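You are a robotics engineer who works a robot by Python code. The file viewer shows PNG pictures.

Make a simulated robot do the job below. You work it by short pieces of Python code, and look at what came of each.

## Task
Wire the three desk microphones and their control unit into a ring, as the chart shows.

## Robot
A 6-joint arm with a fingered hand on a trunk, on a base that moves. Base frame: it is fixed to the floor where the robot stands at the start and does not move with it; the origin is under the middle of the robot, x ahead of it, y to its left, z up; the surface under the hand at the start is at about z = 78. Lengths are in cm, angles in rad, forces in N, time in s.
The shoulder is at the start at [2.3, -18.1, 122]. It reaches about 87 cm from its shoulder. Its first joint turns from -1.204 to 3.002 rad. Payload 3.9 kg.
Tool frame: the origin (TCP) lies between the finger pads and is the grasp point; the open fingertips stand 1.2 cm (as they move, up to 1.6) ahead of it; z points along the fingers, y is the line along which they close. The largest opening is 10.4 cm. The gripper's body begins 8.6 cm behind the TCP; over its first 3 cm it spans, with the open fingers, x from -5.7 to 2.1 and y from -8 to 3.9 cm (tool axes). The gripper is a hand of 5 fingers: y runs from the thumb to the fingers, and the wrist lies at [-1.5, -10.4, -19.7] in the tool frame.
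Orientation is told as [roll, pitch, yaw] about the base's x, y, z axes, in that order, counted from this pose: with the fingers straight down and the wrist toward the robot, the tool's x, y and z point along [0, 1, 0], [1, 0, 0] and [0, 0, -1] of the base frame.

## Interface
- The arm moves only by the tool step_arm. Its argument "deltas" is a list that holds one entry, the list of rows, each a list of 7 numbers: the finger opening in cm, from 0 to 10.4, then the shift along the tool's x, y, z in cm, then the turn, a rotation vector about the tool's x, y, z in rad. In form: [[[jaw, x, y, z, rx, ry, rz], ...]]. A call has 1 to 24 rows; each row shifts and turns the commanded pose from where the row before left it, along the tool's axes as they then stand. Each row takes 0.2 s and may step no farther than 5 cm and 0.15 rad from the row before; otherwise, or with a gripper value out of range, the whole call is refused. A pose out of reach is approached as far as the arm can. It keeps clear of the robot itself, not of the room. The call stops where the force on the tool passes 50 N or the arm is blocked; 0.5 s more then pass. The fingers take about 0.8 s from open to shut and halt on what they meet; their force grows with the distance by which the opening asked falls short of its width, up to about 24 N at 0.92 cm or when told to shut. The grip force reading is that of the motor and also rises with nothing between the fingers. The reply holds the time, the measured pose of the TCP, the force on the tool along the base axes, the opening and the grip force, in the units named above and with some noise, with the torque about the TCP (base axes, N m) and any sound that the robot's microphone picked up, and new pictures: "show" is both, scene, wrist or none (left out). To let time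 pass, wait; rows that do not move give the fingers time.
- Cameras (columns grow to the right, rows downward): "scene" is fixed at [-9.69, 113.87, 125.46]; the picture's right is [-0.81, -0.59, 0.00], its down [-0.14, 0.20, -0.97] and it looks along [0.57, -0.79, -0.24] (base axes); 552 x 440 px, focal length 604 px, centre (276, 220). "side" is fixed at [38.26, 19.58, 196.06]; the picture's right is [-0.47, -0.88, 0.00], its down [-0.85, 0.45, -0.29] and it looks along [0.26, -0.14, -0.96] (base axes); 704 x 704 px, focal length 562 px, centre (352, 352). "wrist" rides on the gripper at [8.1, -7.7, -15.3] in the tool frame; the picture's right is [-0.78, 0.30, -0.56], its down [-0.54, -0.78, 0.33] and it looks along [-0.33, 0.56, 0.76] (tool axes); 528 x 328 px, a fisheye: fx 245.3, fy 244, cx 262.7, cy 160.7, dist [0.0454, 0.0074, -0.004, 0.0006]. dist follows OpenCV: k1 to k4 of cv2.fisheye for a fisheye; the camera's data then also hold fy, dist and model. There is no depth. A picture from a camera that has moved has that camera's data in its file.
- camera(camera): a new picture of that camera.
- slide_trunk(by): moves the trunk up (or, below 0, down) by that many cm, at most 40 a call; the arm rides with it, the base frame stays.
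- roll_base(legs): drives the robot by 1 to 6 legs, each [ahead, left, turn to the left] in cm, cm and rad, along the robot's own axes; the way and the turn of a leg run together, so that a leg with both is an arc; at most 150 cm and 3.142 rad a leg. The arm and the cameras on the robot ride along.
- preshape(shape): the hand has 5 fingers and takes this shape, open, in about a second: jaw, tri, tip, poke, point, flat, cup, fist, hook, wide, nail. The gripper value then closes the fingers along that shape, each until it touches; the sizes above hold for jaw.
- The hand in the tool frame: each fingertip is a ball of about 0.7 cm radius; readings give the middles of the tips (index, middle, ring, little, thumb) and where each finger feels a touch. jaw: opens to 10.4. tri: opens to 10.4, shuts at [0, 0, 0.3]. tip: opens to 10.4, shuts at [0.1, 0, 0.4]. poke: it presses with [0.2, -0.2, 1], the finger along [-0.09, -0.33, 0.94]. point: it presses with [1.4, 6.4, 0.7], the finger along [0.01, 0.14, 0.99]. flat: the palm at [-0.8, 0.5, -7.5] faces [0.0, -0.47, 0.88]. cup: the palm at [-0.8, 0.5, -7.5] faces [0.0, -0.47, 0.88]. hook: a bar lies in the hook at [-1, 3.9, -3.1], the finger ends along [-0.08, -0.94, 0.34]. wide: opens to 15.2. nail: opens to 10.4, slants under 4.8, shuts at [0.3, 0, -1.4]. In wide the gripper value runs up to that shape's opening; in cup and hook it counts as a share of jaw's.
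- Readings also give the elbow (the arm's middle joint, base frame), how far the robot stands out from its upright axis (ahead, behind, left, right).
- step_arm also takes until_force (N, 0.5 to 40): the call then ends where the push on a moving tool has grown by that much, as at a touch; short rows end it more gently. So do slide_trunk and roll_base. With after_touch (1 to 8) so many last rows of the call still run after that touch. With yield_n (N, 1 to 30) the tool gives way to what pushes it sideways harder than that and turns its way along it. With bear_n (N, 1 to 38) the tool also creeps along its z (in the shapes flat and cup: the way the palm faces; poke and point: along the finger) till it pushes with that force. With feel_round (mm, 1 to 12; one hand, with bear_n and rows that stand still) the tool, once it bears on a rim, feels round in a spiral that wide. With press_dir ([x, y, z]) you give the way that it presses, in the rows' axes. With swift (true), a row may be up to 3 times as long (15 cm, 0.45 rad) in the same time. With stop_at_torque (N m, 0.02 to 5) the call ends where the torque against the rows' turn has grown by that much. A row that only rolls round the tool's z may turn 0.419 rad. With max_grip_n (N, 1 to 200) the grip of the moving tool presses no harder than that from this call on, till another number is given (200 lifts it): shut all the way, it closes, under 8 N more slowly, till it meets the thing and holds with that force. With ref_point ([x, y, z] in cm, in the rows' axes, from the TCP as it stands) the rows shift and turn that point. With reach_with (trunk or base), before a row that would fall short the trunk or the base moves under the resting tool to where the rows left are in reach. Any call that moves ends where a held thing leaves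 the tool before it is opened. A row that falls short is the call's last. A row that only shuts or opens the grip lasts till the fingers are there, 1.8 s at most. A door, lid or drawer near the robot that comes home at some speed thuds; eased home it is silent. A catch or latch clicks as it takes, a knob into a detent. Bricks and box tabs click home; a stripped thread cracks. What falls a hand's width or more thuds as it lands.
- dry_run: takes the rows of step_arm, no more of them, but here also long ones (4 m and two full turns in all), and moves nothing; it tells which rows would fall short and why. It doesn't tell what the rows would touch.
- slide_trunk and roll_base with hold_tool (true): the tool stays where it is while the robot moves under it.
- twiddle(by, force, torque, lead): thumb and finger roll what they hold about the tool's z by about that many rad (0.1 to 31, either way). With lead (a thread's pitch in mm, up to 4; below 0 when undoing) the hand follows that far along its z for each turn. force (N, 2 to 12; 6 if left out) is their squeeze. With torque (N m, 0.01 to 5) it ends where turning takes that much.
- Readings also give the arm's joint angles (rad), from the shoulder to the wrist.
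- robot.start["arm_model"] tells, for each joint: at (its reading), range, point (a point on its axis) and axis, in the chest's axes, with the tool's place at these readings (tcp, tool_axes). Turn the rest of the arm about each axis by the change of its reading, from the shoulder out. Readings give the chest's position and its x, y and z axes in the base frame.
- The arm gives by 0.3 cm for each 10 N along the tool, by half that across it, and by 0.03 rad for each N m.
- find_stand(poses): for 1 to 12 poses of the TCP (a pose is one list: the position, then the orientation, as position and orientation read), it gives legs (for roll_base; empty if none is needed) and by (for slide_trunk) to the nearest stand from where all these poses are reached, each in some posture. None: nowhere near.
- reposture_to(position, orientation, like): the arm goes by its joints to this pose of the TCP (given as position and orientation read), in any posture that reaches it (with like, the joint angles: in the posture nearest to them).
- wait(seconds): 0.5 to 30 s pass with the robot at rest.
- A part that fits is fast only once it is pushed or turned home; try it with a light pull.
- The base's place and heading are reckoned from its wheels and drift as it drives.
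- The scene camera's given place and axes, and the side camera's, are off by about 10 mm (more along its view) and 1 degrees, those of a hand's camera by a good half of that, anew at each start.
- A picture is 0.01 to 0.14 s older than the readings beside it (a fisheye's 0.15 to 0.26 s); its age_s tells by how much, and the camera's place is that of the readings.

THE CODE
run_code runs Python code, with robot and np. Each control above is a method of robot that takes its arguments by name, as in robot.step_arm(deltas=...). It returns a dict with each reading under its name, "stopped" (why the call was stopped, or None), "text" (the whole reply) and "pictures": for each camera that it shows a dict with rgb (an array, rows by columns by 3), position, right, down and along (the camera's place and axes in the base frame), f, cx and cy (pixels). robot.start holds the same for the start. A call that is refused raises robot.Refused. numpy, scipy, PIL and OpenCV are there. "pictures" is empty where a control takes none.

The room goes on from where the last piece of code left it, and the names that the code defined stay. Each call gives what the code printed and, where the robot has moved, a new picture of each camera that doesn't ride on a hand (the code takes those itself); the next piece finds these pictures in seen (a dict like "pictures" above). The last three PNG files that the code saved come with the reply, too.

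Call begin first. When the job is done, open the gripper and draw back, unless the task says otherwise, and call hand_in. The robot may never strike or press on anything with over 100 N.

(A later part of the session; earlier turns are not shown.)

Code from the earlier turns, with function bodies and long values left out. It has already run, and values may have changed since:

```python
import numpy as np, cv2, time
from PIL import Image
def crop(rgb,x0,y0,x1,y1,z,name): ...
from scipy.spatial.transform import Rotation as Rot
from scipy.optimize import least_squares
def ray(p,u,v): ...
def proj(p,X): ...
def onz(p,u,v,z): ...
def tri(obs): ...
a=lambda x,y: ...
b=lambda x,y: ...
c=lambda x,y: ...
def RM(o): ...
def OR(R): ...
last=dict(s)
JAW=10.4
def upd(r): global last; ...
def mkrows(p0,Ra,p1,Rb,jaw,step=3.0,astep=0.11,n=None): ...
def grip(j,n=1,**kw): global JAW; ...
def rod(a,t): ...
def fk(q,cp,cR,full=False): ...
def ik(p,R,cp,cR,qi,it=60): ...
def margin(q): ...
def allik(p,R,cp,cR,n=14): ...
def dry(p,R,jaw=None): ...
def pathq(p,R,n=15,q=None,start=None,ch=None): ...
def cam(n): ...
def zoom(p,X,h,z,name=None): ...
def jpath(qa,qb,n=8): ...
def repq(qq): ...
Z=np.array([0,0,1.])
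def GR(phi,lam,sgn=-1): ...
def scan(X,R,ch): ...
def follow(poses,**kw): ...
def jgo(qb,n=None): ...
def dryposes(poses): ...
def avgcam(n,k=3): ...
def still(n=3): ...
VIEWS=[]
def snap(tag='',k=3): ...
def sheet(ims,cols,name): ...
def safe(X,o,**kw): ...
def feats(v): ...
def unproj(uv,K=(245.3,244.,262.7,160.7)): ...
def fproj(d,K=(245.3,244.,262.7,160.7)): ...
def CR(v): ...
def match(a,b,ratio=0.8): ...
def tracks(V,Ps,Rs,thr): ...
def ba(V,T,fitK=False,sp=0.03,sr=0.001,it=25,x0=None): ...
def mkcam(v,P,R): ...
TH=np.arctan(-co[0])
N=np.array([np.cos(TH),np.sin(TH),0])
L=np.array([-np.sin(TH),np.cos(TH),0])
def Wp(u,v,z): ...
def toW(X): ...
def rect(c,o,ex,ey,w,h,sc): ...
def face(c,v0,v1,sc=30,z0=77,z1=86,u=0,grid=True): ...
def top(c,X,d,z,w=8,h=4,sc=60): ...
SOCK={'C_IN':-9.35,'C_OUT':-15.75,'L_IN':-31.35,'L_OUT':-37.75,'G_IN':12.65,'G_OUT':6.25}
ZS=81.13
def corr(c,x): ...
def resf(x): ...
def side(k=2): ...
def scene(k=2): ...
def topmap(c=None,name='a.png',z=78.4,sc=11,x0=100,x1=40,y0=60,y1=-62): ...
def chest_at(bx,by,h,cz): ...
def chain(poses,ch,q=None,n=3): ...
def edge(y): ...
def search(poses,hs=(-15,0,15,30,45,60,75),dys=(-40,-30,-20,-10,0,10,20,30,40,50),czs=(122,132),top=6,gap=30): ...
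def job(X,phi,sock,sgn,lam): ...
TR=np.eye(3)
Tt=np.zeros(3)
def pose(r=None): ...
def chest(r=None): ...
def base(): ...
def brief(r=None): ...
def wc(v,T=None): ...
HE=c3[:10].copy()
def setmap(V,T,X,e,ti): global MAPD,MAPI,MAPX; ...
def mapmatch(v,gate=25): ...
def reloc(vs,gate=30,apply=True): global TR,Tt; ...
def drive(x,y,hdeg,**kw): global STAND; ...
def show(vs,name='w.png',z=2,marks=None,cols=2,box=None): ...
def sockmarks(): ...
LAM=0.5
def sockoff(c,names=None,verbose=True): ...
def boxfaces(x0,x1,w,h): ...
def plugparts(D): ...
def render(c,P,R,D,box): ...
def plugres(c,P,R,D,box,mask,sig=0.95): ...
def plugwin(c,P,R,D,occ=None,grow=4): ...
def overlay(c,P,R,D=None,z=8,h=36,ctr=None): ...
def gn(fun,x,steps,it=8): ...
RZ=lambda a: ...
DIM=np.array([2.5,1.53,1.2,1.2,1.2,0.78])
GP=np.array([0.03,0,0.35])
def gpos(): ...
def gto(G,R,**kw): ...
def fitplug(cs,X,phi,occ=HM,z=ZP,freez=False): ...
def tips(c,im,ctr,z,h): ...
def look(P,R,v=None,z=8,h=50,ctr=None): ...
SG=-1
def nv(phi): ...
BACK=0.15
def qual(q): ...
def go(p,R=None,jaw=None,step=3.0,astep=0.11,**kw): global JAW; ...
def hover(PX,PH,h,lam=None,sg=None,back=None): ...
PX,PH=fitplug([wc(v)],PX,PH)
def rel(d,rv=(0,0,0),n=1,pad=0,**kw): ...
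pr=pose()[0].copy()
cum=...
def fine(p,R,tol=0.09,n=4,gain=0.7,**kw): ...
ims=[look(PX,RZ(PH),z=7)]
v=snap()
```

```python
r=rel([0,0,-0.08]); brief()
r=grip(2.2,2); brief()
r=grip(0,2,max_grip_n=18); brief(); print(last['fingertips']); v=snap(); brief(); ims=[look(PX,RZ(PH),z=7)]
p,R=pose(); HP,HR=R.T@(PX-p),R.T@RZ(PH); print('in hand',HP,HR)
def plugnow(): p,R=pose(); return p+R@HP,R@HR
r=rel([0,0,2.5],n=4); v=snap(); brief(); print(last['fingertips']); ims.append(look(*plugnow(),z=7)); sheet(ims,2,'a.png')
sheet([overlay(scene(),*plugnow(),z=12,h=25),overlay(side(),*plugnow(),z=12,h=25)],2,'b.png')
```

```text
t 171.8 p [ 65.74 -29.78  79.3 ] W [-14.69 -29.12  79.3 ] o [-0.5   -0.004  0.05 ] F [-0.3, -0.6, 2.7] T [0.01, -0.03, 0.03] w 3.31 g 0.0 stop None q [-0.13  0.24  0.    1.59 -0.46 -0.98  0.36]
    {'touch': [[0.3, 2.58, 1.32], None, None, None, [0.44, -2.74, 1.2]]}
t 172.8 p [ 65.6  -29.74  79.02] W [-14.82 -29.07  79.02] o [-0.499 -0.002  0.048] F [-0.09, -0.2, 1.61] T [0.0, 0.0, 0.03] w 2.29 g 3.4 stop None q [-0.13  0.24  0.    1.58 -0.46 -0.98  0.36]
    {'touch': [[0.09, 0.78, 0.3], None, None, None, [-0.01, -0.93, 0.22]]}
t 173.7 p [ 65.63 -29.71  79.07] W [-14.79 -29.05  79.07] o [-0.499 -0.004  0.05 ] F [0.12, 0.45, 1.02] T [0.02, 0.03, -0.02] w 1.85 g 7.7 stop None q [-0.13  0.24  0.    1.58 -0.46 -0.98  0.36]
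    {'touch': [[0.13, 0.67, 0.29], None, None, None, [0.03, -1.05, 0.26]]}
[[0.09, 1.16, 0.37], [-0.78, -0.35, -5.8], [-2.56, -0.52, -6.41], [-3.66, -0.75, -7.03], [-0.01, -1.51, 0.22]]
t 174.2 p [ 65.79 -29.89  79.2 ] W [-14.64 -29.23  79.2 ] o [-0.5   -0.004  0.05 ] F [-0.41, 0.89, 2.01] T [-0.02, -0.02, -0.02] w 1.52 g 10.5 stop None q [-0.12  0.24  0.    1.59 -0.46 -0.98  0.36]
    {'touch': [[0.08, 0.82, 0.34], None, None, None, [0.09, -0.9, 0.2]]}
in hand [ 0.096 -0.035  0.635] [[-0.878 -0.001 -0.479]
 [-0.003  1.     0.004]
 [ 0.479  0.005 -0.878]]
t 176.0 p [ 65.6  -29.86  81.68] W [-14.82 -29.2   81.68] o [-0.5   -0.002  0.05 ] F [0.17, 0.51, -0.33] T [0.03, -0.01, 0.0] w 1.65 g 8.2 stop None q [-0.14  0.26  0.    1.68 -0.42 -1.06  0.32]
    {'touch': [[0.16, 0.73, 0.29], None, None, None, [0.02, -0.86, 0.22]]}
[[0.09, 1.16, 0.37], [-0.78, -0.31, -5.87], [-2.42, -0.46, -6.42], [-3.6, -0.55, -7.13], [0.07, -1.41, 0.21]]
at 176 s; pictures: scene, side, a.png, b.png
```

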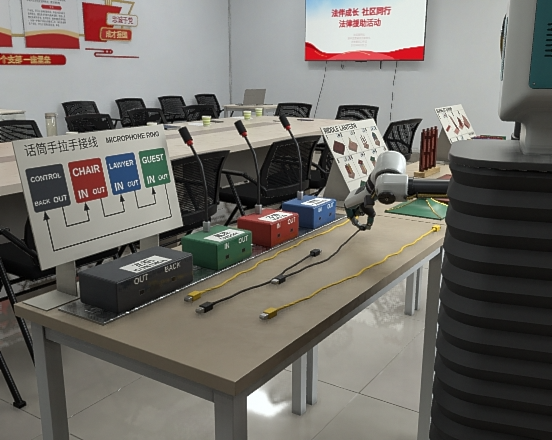

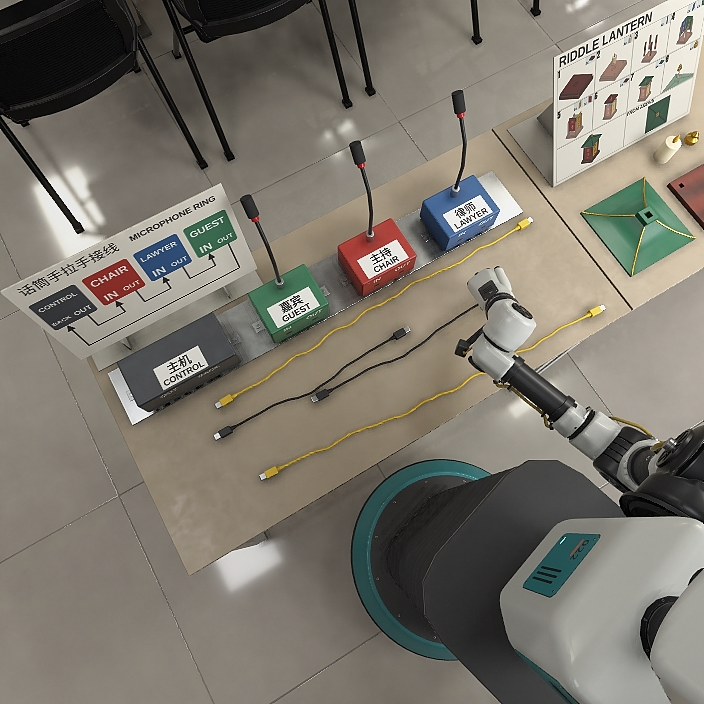

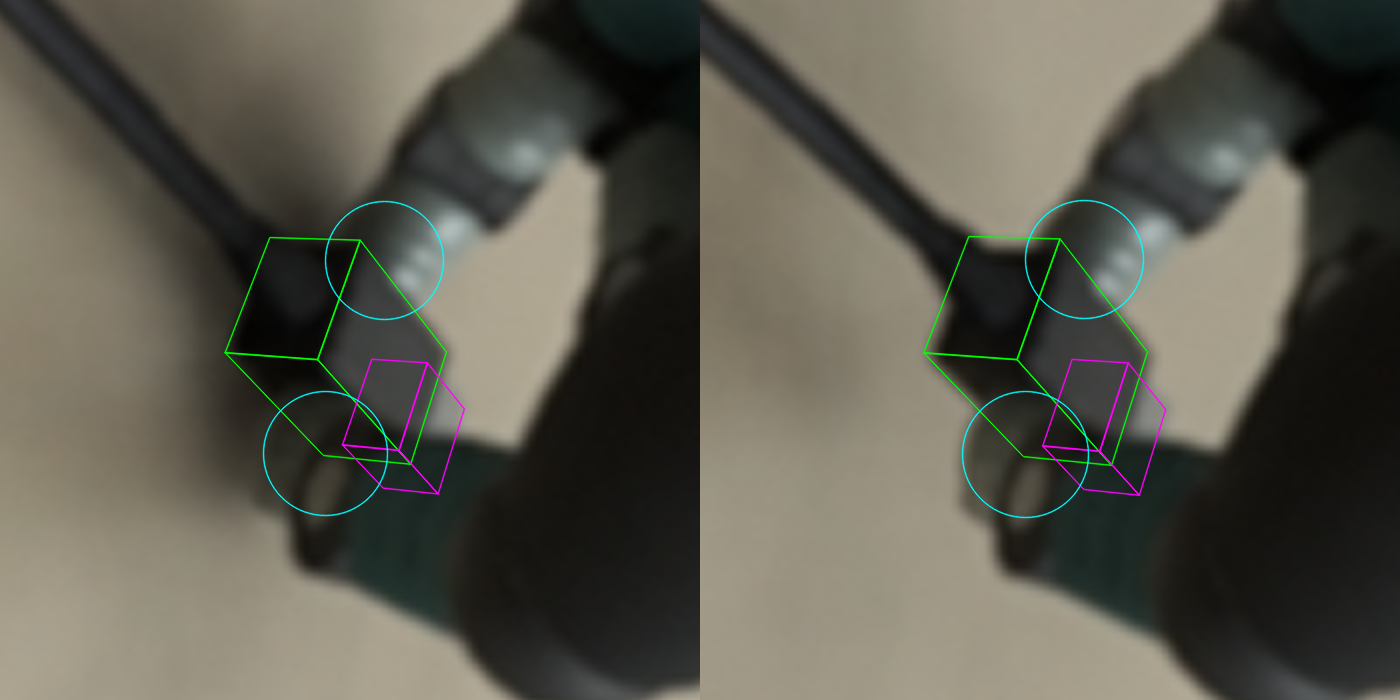

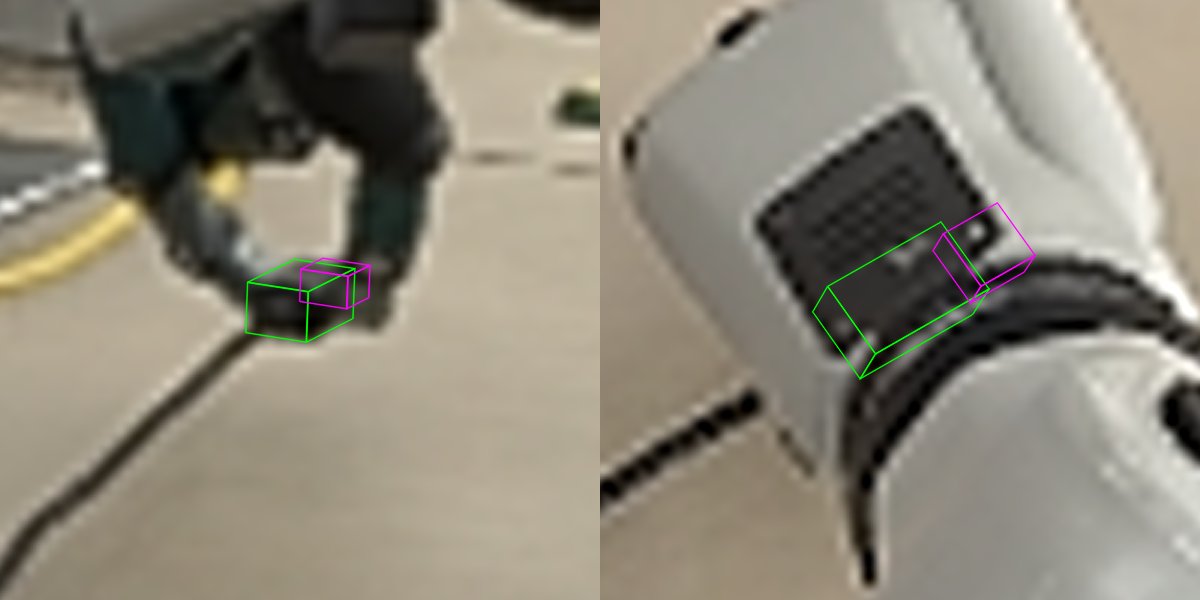

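```python
def tool_for(P,Rp): R=Rp@HR.T; return np.array(P)-R@HP,R
def carry(way,step=1.5,astep=0.08,**kw):
    for P,phi in way:
        p,R=tool_for(P,RZ(phi))
        if not safe(p,R,step=step,astep=astep,**kw): return False
        print('  at',np.round(P,1),round(phi,2),last['contact_force'],last['gripper_width'],last['gripper_force'])
    return True
ok=carry([([66,-34,82.5],-1.2),([68.5,-36.5,82.5],-0.6),(Wp(-7.5,-33,82),TH),(Wp(-7.5,-31.35,ZS),TH)])
v=snap(); brief(); print(last['fingertips']); sockoff(wc(v)); Image.fromarray(look(*plugnow(),z=9)).save('a.png'); show([v],marks=sockmarks())
sheet([overlay(scene(),*plugnow(),z=12,h=25),overlay(side(),*plugnow(),z=12,h=25)],2,'b.png')
```

```text
at [ 66.  -34.   82.5] -1.2 [0.7, 0.2, 0.3] 1.65 8.2
  at [ 68.5 -36.5  82.5] -0.6 [-0.1, 0.5, -0.2] 1.66 8.6
  at [ 73.1 -33.3  82. ] 0.05 [-0.4, -0.4, -1.2] 1.41 8.3
  at [ 73.  -31.7  81.1] 0.05 [0.4, 0.0, 0.2] 1.4 8.3
t 183.4 p [ 72.7  -31.72  81.9 ] W [ -7.83 -31.39  81.9 ] o [-0.501 -0.001  1.623] F [-0.05, 0.44, -0.09] T [0.01, -0.04, -0.01] w 1.4 g 8.3 stop None q [ 0.08  0.8   0.    1.32  1.51 -1.04 -1.89]
    {'touch': [[0.22, 0.73, 0.25], None, None, None, [0.05, -0.88, 0.3]]}
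[[0.13, 1.24, 0.41], [-0.78, -0.31, -5.87], [-2.42, -0.46, -6.42], [-3.6, -0.55, -7.13], [0.03, -1.33, 0.25]]
    C_IN dv -0.405 dz 0.267 snr 39 dist 39 cos 0.58
    L_OUT dv -0.104 dz 0.289 snr 22 dist 25 cos 0.90
at 183 s; pictures: scene, side, a.png, w.png, b.png
```

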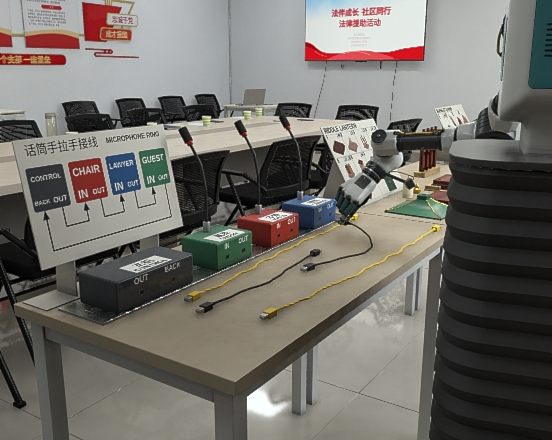

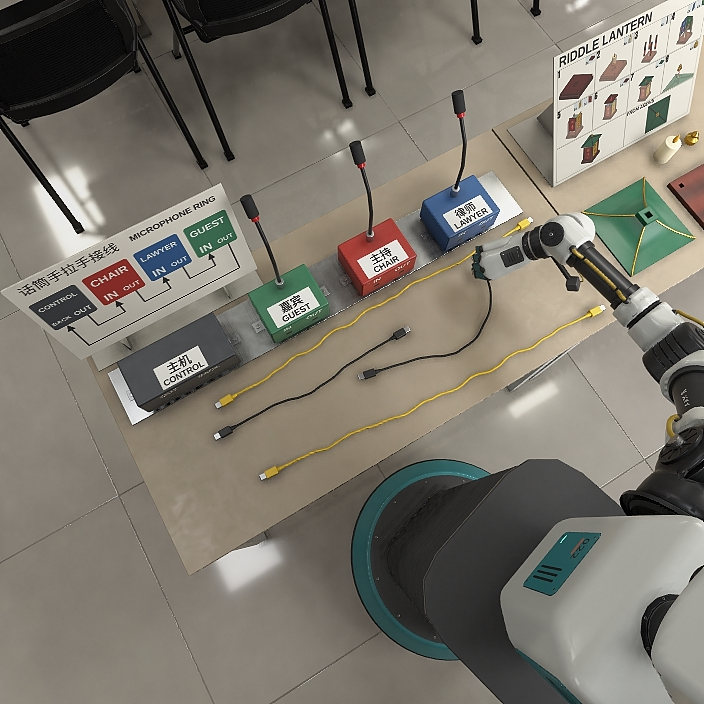

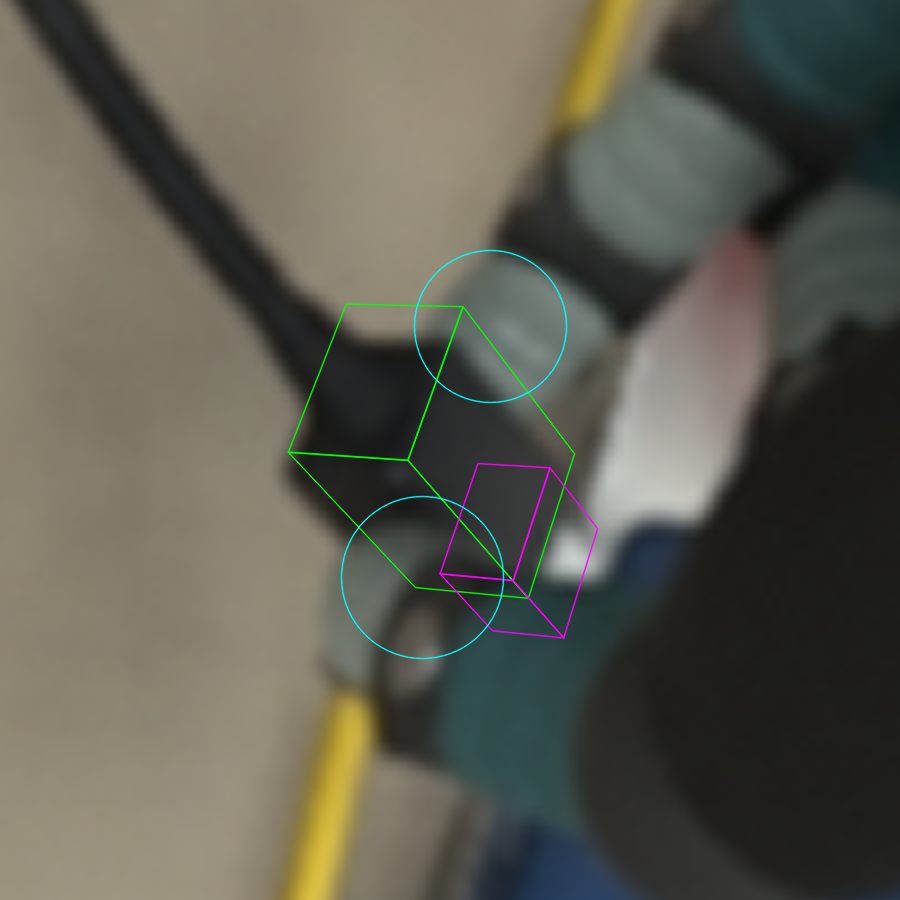

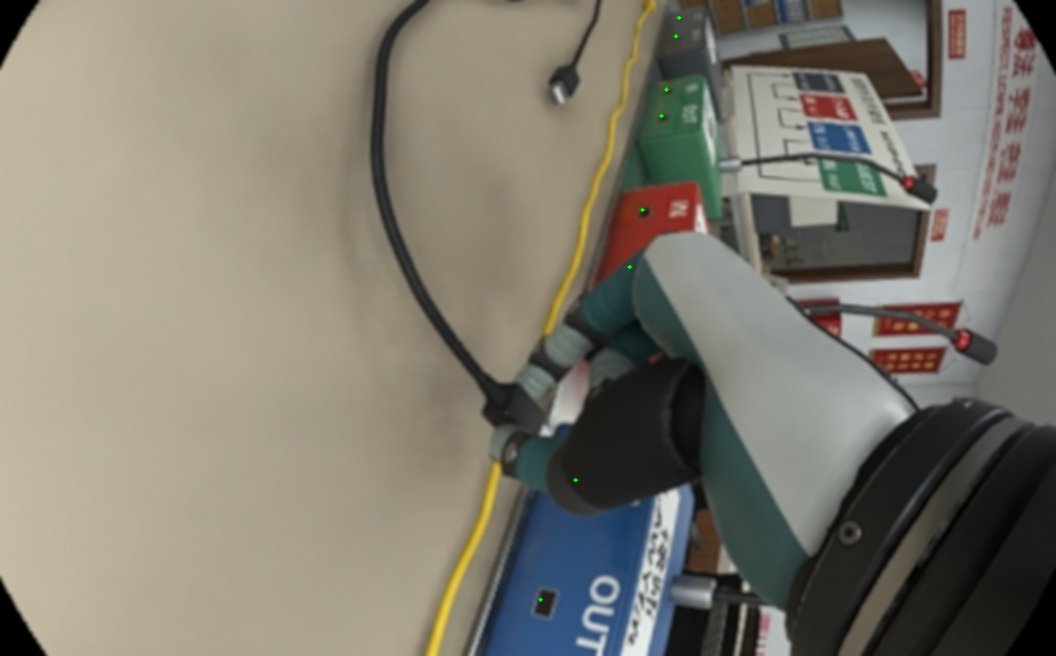

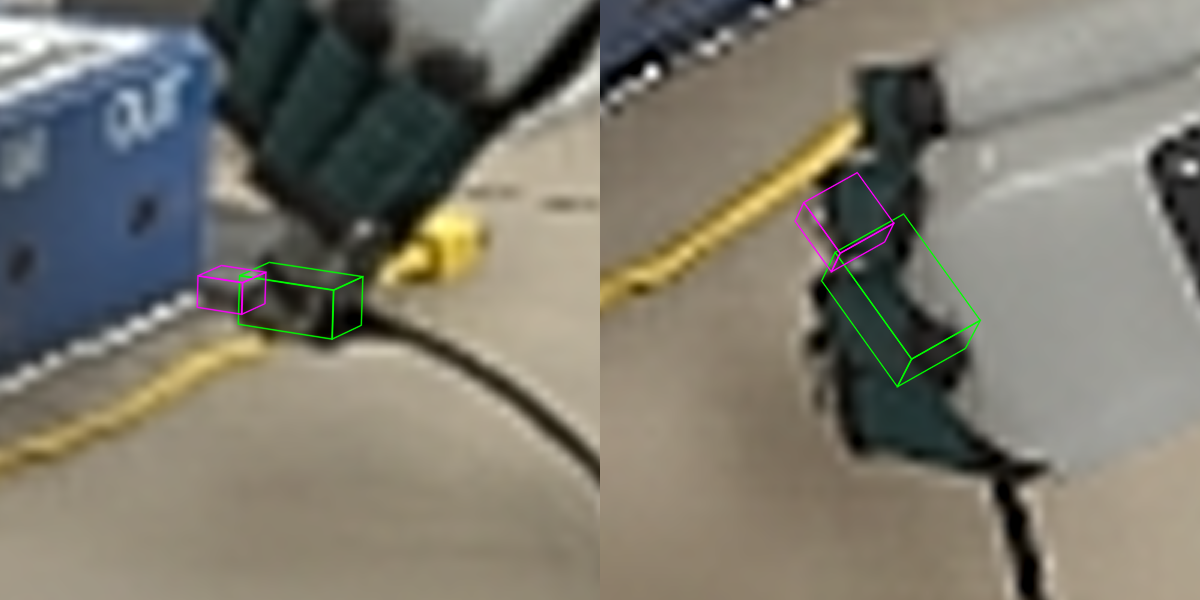

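```python
for v in VIEWS[-9:]:
    p=np.array(v['read']['position']);R=RM(v['read']['orientation']); print(R.T@(v['position']-p),v['read']['gripper_width'],v['read']['fingertips'][0],v['read']['fingertips'][4])
CT=np.median([RM(v['read']['orientation']).T@(v['position']-np.array(v['read']['position'])) for v in VIEWS],0)
CRt=Rot.from_matrix([RM(v['read']['orientation']).T@CR(v) for v in VIEWS]).mean().as_matrix(); print(CT)
def toolcam(v): return mkcam(v,CT+CRt@HE[:3],CRt@Rot.from_rotvec(HE[3:6]).as_matrix())
ims=[]
for v in VIEWS[-3:]:
    c=toolcam(v); im=overlay(c,HP,HR,z=9,h=28,ctr=np.array([0,0,.4])); u0=proj(c,[0,0,.4])
    for t in(v['read']['fingertips'][0],v['read']['fingertips'][4]):
        uv=(proj(c,t)-u0+28)*9; cv2.circle(im,(int(uv[0]),int(uv[1])),int(9*245*.7/np.linalg.norm(t-c['position'])),(0,255,255),1,cv2.LINE_AA)
    ims.append(im)
print(u0); sheet(ims,3,'a.png')
```

```text
[  7.941  -7.586 -15.259] 3.91 [0.0, 2.72, 0.33] [0.02, -2.77, 0.34]
[  8.053  -7.587 -15.168] 3.34 [0.06, 2.51, 0.43] [0.01, -2.49, 0.32]
[  7.969  -7.679 -15.377] 3.34 [0.06, 2.51, 0.43] [0.01, -2.49, 0.32]
[  8.145  -7.363 -15.258] 3.34 [0.06, 2.51, 0.43] [0.01, -2.49, 0.32]
[  7.98   -7.664 -15.266] 3.34 [0.06, 2.51, 0.43] [0.01, -2.49, 0.32]
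[  8.169  -7.488 -15.171] 3.39 [0.02, 2.5, 0.38] [0.01, -2.49, 0.32]
[  8.178  -7.584 -15.335] 1.52 [0.09, 1.16, 0.37] [0.07, -1.41, 0.21]
[  8.061  -7.512 -15.185] 1.65 [0.09, 1.16, 0.37] [0.07, -1.41, 0.21]
[  8.017  -7.718 -15.182] 1.4 [0.13, 1.24, 0.41] [0.03, -1.33, 0.25]
[  8.092  -7.613 -15.262]
[259.529 205.59 ]
at 183 s; pictures: a.png
```

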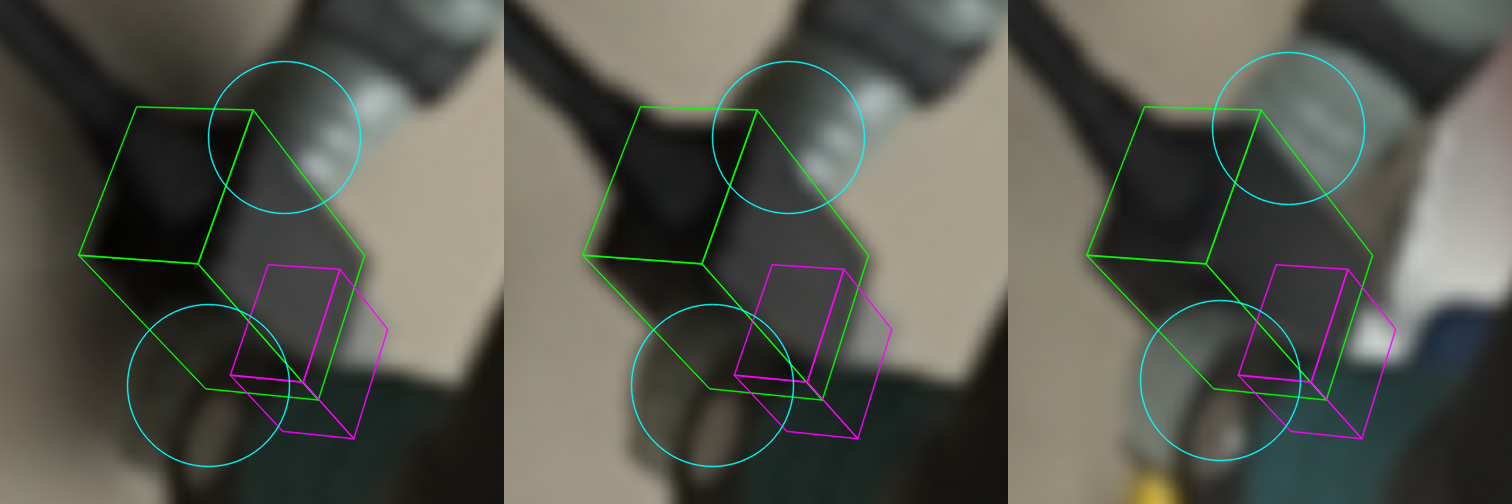

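```python
def campose(w=None):
    w=w or cam('wrist'); R=CR(w)@CRt.T; return TR@(w['position']-R@CT)+Tt,TR@R
pr=campose()[0]; pr2=pose()[0]; cum=np.zeros(3)
for d in [[-.1,0,0],[-.1,0,0],[-.1,0,0],[.1,0,0],[.1,0,0],[.1,0,0],[0,0,.1],[0,0,.1],[0,0,-.1],[0,0,-.1],[0,.1,0],[0,.1,0],[0,-.1,0],[0,-.1,0]]:
    rel(d); cum+=d; print(cum.round(2),(pose()[0]-pr).round(2),(campose()[0]-pr).round(2),OR(campose()[1]).round(4))
```

```text
[-0.1  0.   0. ] [-0.15  0.05 -0.16] [-0.08  0.02  0.01] [-0.501  0.     1.624]
[-0.2  0.   0. ] [-0.15  0.08 -0.07] [-0.35  0.12  0.02] [-0.5    0.     1.622]
[-0.3  0.   0. ] [-0.4   0.08 -0.  ] [-0.37 -0.07  0.01] [-0.501 -0.     1.622]
[-0.2  0.   0. ] [-0.26  0.12 -0.07] [-0.19  0.03 -0.03] [-0.499  0.001  1.621]
[-0.1  0.   0. ] [-0.22  0.18 -0.05] [-0.16  0.03 -0.08] [-0.499  0.001  1.621]
[-0.  0.  0.] [-0.28  0.12 -0.04] [-0.04  0.12  0.05] [-0.5    0.002  1.622]
[-0.   0.   0.1] [-0.14  0.2   0.11] [-0.15  0.17  0.28] [-0.501  0.001  1.622]
[-0.   0.   0.2] [-0.14  0.18  0.09] [-0.15  0.15  0.27] [-0.501  0.001  1.622]
[-0.   0.   0.1] [-0.07  0.23 -0.  ] [-0.15  0.01  0.06] [-0.5    0.001  1.622]
[-0.  0.  0.] [-0.06  0.14 -0.04] [-0.11  0.09  0.  ] [-0.5    0.     1.622]
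[-0.   0.1  0. ] [-0.07  0.22 -0.03] [-0.    0.21 -0.  ] [-0.5   -0.001  1.621]
[-0.   0.2  0. ] [0.   0.39 0.08] [-0.11  0.3   0.05] [-0.499  0.001  1.621]
[-0.   0.1  0. ] [-0.22  0.35 -0.02] [-0.06  0.31  0.03] [-0.5    0.     1.621]
[-0.  0.  0.] [-0.12  0.22  0.16] [-0.03  0.16  0.05] [-0.499  0.001  1.621]
at 191 s; pictures: scene, side
```

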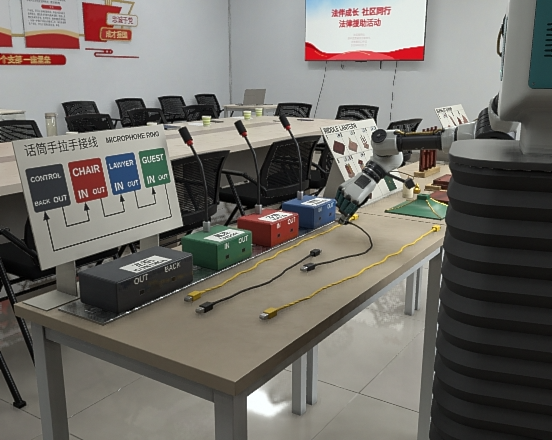

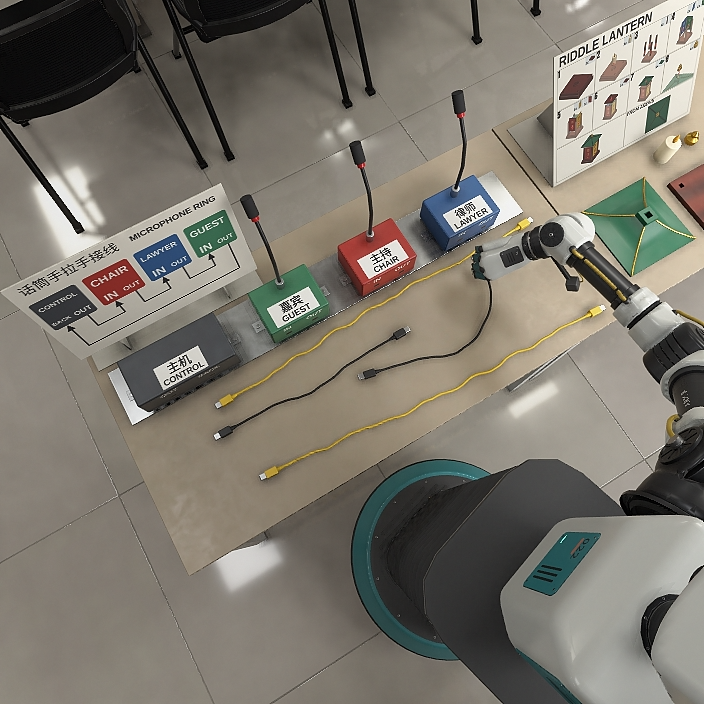

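```python
OCC=np.full((328,528),255,np.uint8); o0=np.array([231.53,177.59])
for poly in ([(118,345),(140,302),(200,287),(255,297),(290,328),(335,354),(400,364),(455,368),(470,300),(560,200),(600,600),(110,600)],[(222,118),(250,50),(290,-20),(520,-20),(410,135),(352,203),(322,205),(262,128)]):
    cv2.fillPoly(OCC,[np.round((np.array(poly)/9+o0)*16).astype(np.int32)],0,8,4)
def fithand(v,HP0,HR0,sig=(.12,.08,.1,.06,.12,.12),occ=None):
    c=toolcam(v); sig=np.array(sig); x=np.zeros(6)
    mk=lambda x:(HP0+HR0@x[:3],HR0@Rot.from_rotvec(x[3:]).as_matrix())
    for rep in range(3):
        w=plugwin(c,*mk(x),DIM,OCC if occ is None else occ,3)
        x,r=gn(lambda x:np.r_[plugres(c,*mk(x),DIM,*w),x/sig*25],x,np.array([.03]*3+[.02]*3)*(2 if rep==0 else 1),6)
    print('in-hand change (plug axes)',x.round(3),'rms %.1f'%r.std(),'nose shift',(x[:3]+np.cross(x[3:],[2.45,0,0])).round(2)); return mk(x)
def handpic(v,P,R,z=9,h=28): return overlay(toolcam(v),P,R,z=z,h=h,ctr=np.array([0,0,.4]))
vl=VIEWS[-2]; HP1,HR1=fithand(vl,HP,HR); v=snap(); HP2,HR2=fithand(v,HP,HR)
sheet([handpic(vl,HP1,HR1),handpic(v,HP2,HR2)],2,'a.png'); print(HP1,HP2)
sockoff(wc(v)); rel(4.5*L,n=3); v2=snap(); sockoff(wc(v2)); show([v2],marks=sockmarks())
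```

```text
in-hand change (plug axes) [ 0.09  -0.027  0.025  0.037  0.021  0.047] rms 6.1 nose shift [ 0.09  0.09 -0.03]
in-hand change (plug axes) [ 0.102 -0.021 -0.046  0.117 -0.025  0.059] rms 15.9 nose shift [0.1  0.12 0.02]
[ 0.005 -0.062  0.656] [ 0.029 -0.056  0.724]
    C_IN dv -0.315 dz 0.199 snr 34 dist 39 cos 0.58
    L_OUT dv -0.047 dz 0.212 snr 23 dist 25 cos 0.90
    L_IN dv 0.085 dz 0.258 snr 29 dist 25 cos 0.90
at 193 s; pictures: scene, side, a.png, w.png
```

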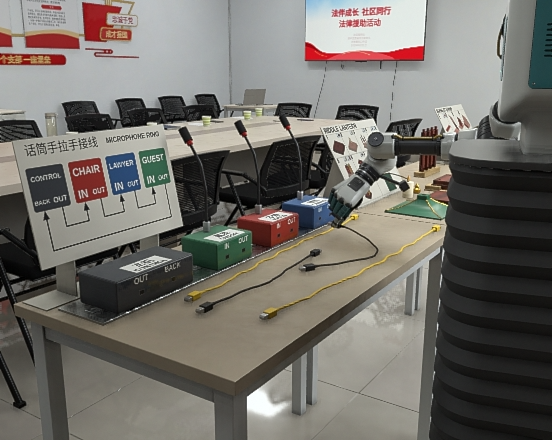

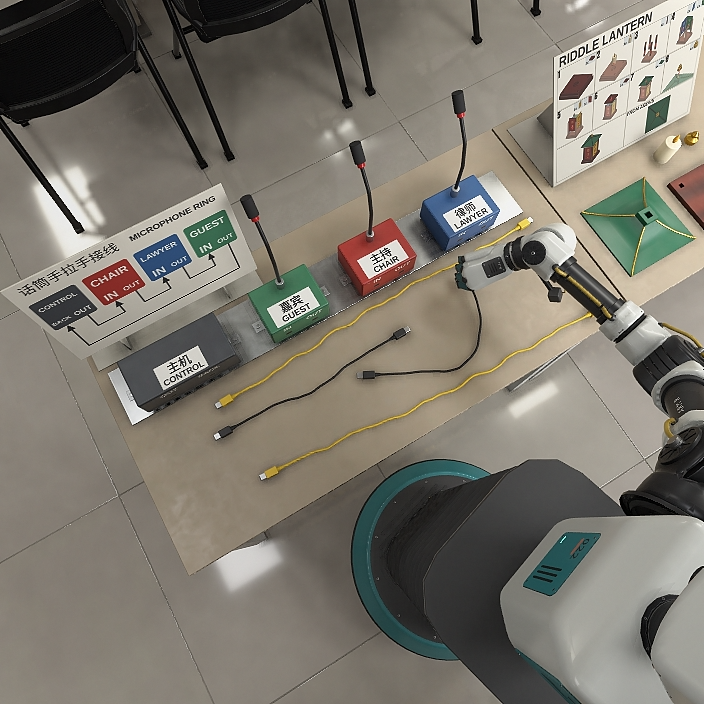

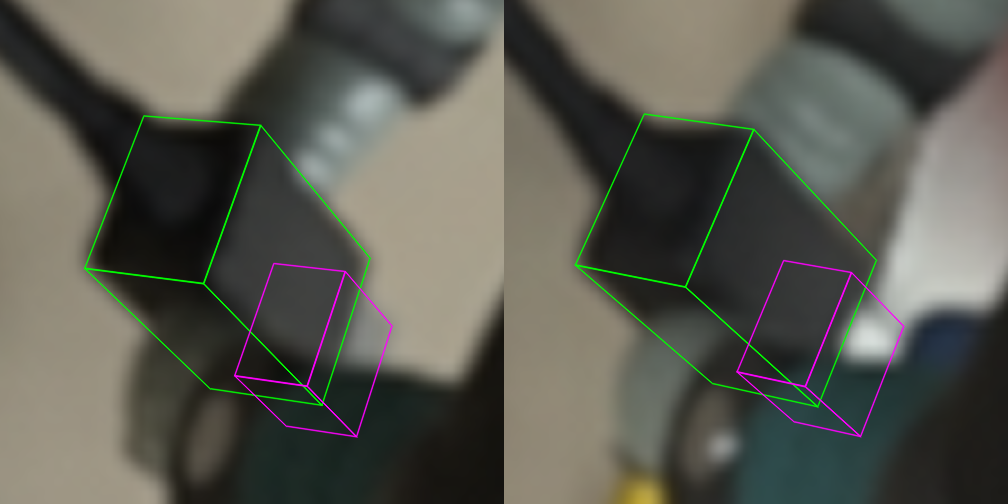

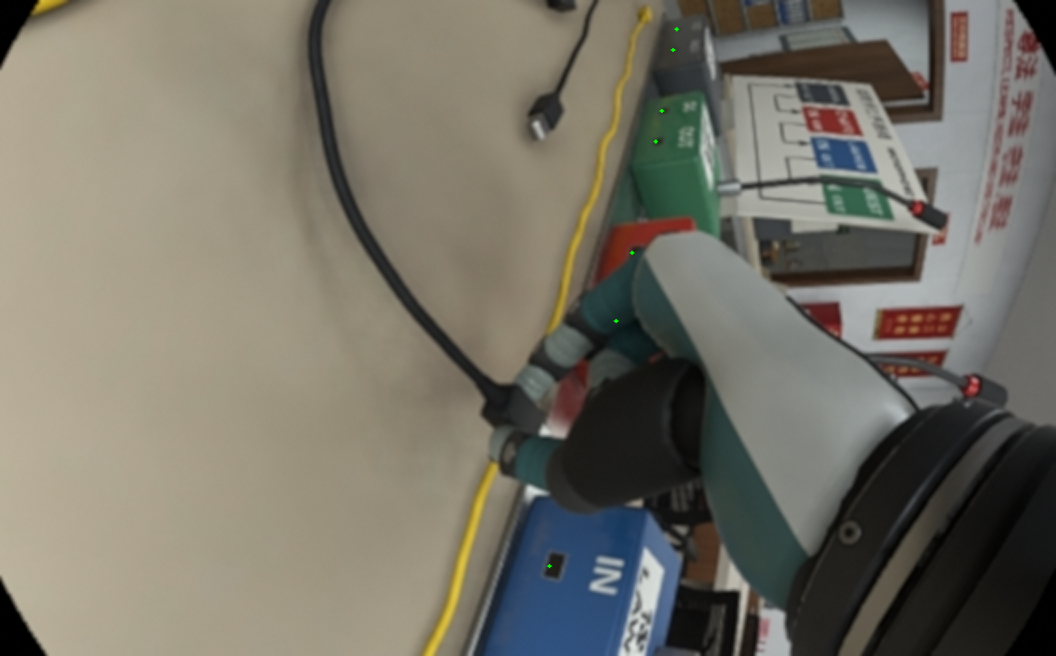

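```python
def localfix(v,skip=(),minsnr=12,verbose=True,prior=0.25):
    c=wc(v); so={n:o for n,o in sockoff(c,verbose=False).items() if o[2]>minsnr and n not in skip}
    obs=[(Wp(0,SOCK[n],ZS),proj(c,Wp(0,SOCK[n]+o[0],ZS+o[1]))) for n,o in so.items()]
    def cc(x):
        R=Rot.from_rotvec(x[3:]).as_matrix()@CR(c); return mkcam(v,c['position']+x[:3],R)
    f=least_squares(lambda x:np.concatenate([(proj(cc(x),X)-uv)/0.25 for X,uv in obs]+[x[:3]/prior,x[3:]/0.002]),np.zeros(6))
    if verbose: print('localfix',{n:np.round(o,2).tolist() for n,o in so.items()},'-> du,dv,dz',np.array([f.x[:3]@N,f.x[:3]@L,f.x[2]]).round(2),(f.x[3:]*1e3).round(1))
    c2=cc(f.x); tc=toolcam(v); R=CR(c2)@CR(tc).T; return c2['position']-R@tc['position'],R
NOSE=np.array([2.45,0,0])
HP=(HP1+HP2)/2+HR@[0,0.06,0]; print(HP)
def nose(pR): return toW(pR[0]+pR[1]@(HP+HR@NOSE))
print(nose(localfix(v2)))
rel(-4.5*L+0.0*N,n=3); v=snap(); n_=nose(localfix(v)); print(n_)
def dW(d): return d[0]*N+d[1]*L+d[2]*Z
rel(dW(np.array([-1.0,SOCK['L_IN'],ZS])-n_),n=4); v=snap(); brief(); n_=nose(localfix(v)); print(n_)
show([v],marks=sockmarks()); sheet([overlay(scene(),*plugnow(),z=12,h=25),zoom(scene(),plugnow()[0],25,12)],2,'b.png')
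```

```text
[0.017 0.001 0.69 ]
localfix {'L_IN': [0.09, 0.26, 28.68]} -> du,dv,dz [-0.08 -0.09 -0.21] [-0.1  0.4 -0.1]
[ -5.243 -26.978  81.18 ]
localfix {'C_IN': [-0.39, 0.18, 41.75], 'L_OUT': [-0.06, 0.19, 22.19]} -> du,dv,dz [-0.24  0.04 -0.07] [0.2 0.3 0.4]
[ -5.194 -31.269  80.965]
t 196.9 p [ 76.95 -31.59  81.73] W [ -3.57 -31.45  81.73] o [-0.5   -0.002  1.623] F [-0.15, -0.08, -0.53] T [0.01, 0.06, -0.02] w 1.4 g 8.3 stop None q [ 0.3   0.71  0.    1.1   1.42 -1.15 -1.97]
    {'touch': [[0.14, 0.64, 0.31], None, None, None, [-0.01, -0.96, 0.27]]}
localfix {'C_IN': [-0.36, 0.24, 31.08], 'C_OUT': [-0.28, 0.23, 37.46], 'L_OUT': [-0.05, 0.27, 21.17]} -> du,dv,dz [-0.2   0.02 -0.15] [ 0.9  0.4 -0.2]
[ -0.954 -31.478  81.183]
at 197 s; pictures: scene, side, w.png, b.png
```

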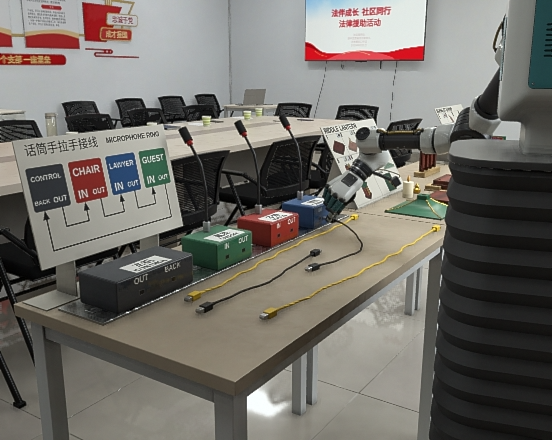

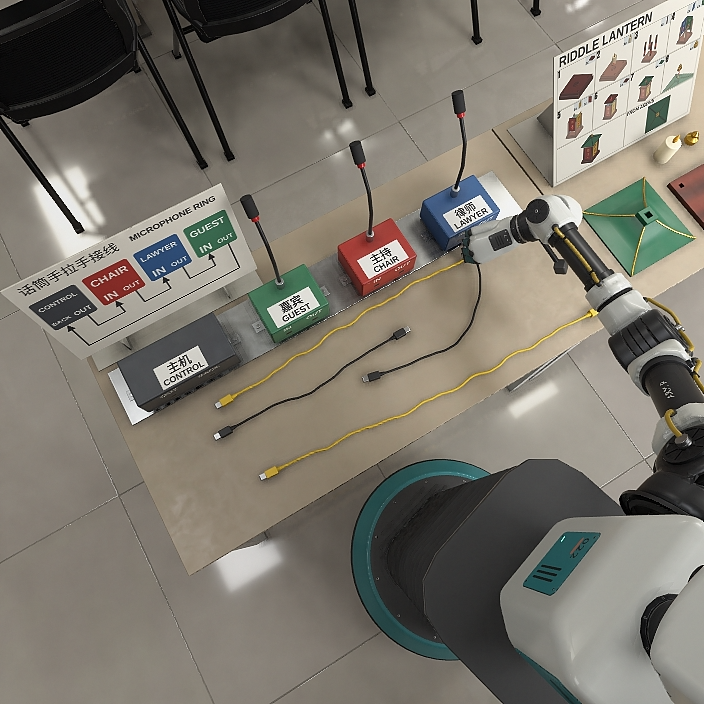

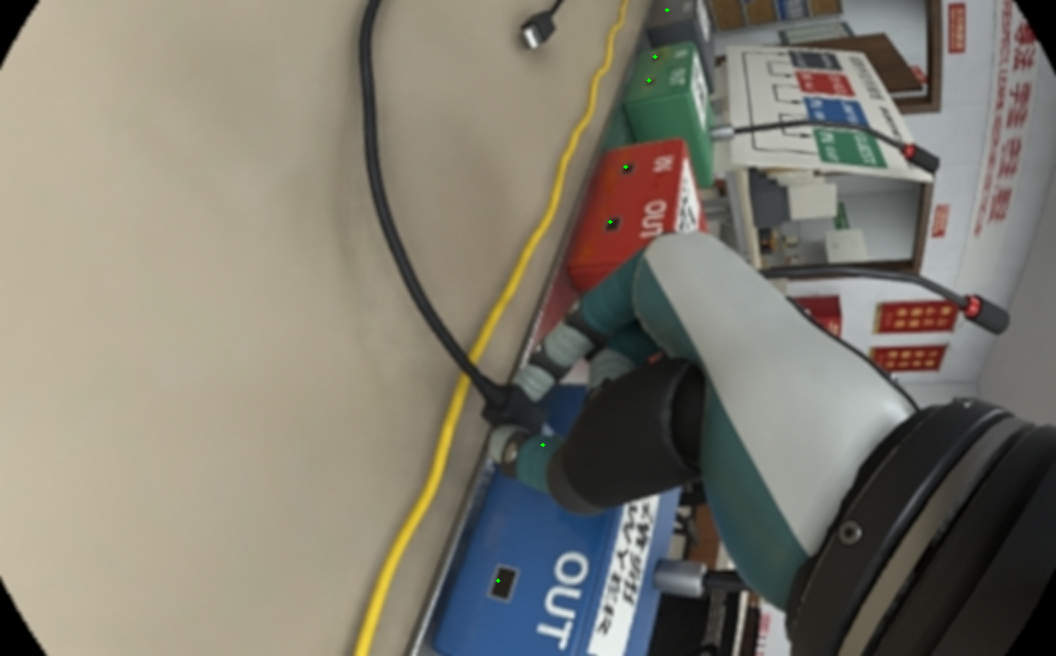

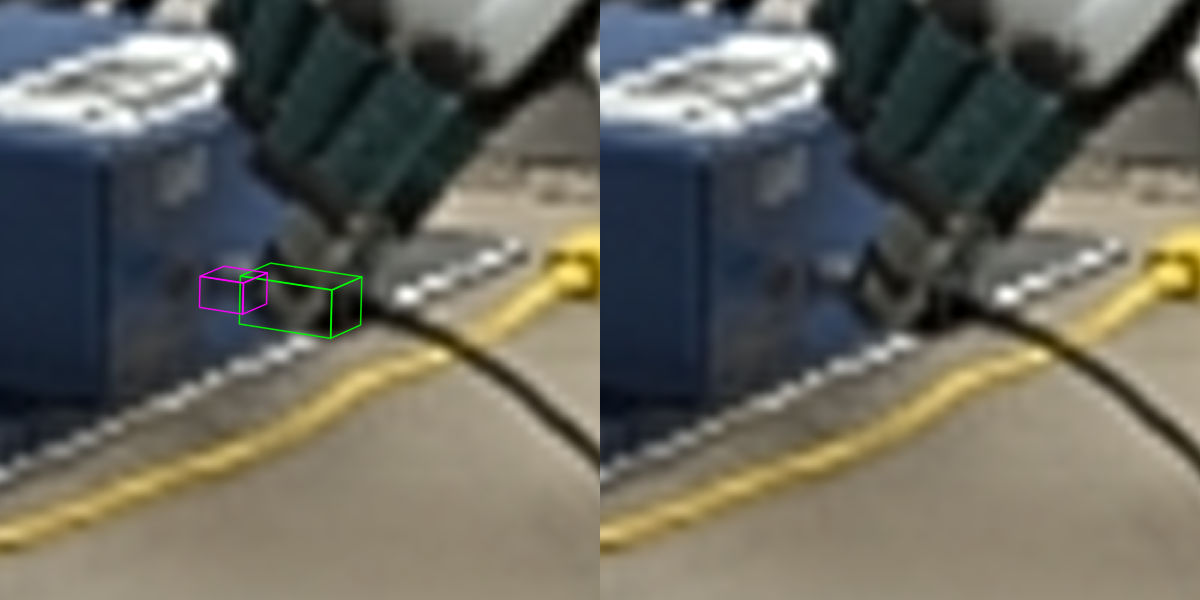

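```python
rel(dW([0,0.12,-0.05])); v=snap(); n_=nose(localfix(v)); print(n_)
r=rel(2.3*N,n=23,until_force=4); brief(); v=snap(); brief(); n_=nose(localfix(v)); print(n_)
Image.fromarray(handpic(v,HP,HR,z=12)).save('a.png')
```

```text
localfix {'C_IN': [-0.34, 0.16, 36.31], 'C_OUT': [-0.29, 0.16, 36.83], 'L_OUT': [-0.11, 0.22, 21.91]} -> du,dv,dz [-0.17  0.08 -0.11] [ 1.4  0.3 -0.5]
[ -0.947 -31.412  81.175]
STOP stopped in row 16: the force on the tool changed by as much as was asked; the commanded pose now lies on the row's line, as far along as the tool got
t 201.4 p [ 78.55 -31.35  81.94] W [ -1.96 -31.29  81.94] o [-0.504 -0.001  1.619] F [3.2, -1.0, 0.6] T [0.08, -0.06, -0.1] w 1.42 g 17.9 stop stopped in row 16: the force on the tool changed by as much as was asked; the commanded pose now lies on the row's line, as far along as the tool got q [ 0.38  0.68  0.    1.    1.38 -1.17 -2.02]
    {'touch': [[0.72, 0.59, 0.23], None, None, None, [0.3, -0.9, 0.14]], 'stopped in row 16': "the force on the tool changed by as much as was asked; the commanded pose now lies on the row's line, as far along as the tool got"}
t 201.9 p [ 78.56 -31.35  81.95] W [ -1.95 -31.29  81.95] o [-0.505 -0.001  1.619] F [3.22, -1.2, 0.98] T [0.11, -0.04, -0.13] w 1.38 g 17.8 stop None q [ 0.38  0.68  0.    1.    1.38 -1.17 -2.02]
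    {'touch': [[0.77, 0.63, 0.28], None, None, None, [0.23, -0.92, 0.18]]}
localfix {'C_IN': [-0.23, 0.0, 40.12], 'C_OUT': [-0.16, -0.02, 39.47], 'L_OUT': [-0.02, -0.03, 23.07]} -> du,dv,dz [-0.1   0.01  0.09] [-0.2 -0.   0.4]
[  0.675 -31.355  81.227]
at 202 s; pictures: scene, side, a.png
```

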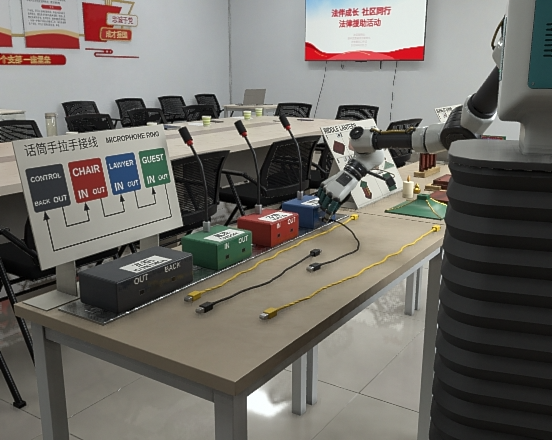

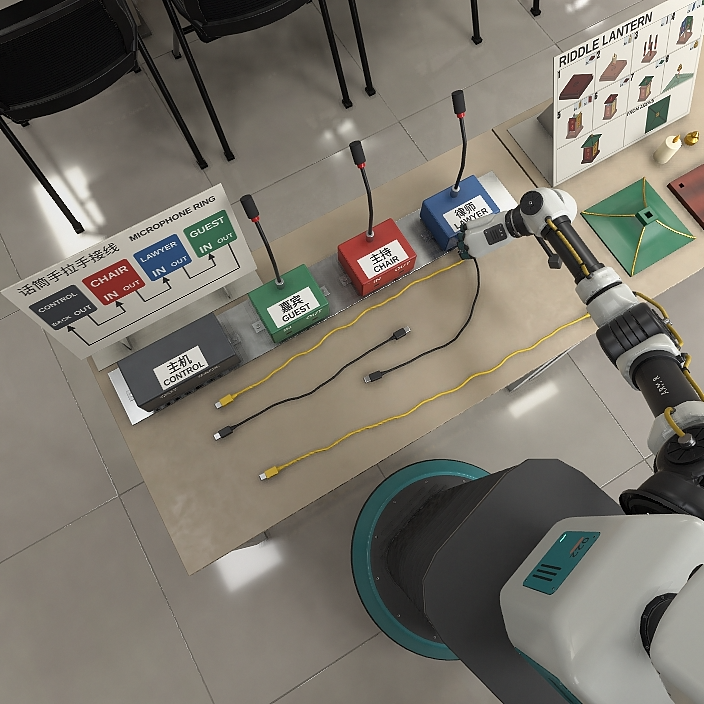

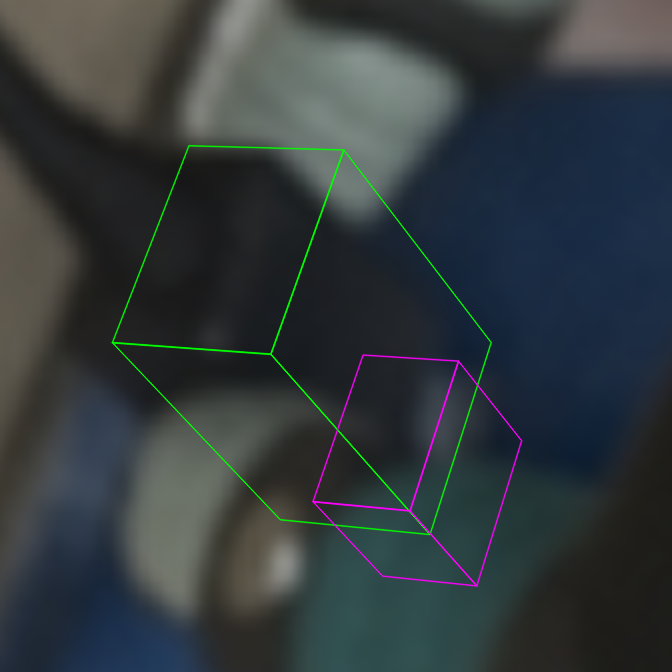

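```python
r=upd(robot.wait(seconds=1.5)); print(r['text'])
HPn,HRn=fithand(v,HP+HR@[-.4,0,0],HR,sig=(.3,.1,.2,.1,.2,.2))
sc_=scene(4); sd_=side(4); X=Wp(-1,SOCK['L_IN'],ZS)
sheet([zoom(sc_,X,25,12),zoom(sd_,X,25,12)],2,'b.png'); Image.fromarray(handpic(v,HPn,HRn,z=12)).save('a.png'); show([v],marks=sockmarks())
```

```text
clock: 203.4
position: [78.25, -31.27, 81.67]
orientation: [-0.497, 0.001, 1.621]
contact_force: [-1.2, 2.4, -0.1]
mean force: [-0.25, 0.88, -0.07]
wrist_torque: [0.0, -0.03, 0.05]
gripper_width: 1.56
gripper_force: 13.4
shape: tip
fingertips: [[0.13, 1.28, 0.4], [-0.78, -0.31, -5.87], [-2.42, -0.46, -6.42], [-3.6, -0.55, -7.13], [0.28, -1.4, 0.22]]
touch: [[0.11, 0.79, 0.29], -, -, -, [0.16, -0.84, 0.21]]
joint angles: [0.379, 0.682, 0.0, 0.997, 1.382, -1.173, -2.018]
elbow: [41.22, -34.31, 109.07]
trunk travel left (down, up): [-42.3, 3.5]
robot x, y, heading: [16.33, -1.64, 0.312]
stands out: [52.7, 29.5, 29.1, 61.3]
chest position: [13.81, -2.95, 132.13]
chest axes: [[0.9502, 0.3115, -0.0047], [-0.3114, 0.9503, 0.0035], [0.0055, -0.0019, 1.0]]
in-hand change (plug axes) [-0.089 -0.218 -0.106  0.116  0.022  0.098] rms 10.0 nose shift [-0.09  0.02 -0.16]
at 203 s; pictures: scene, side, b.png, a.png, w.png
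```

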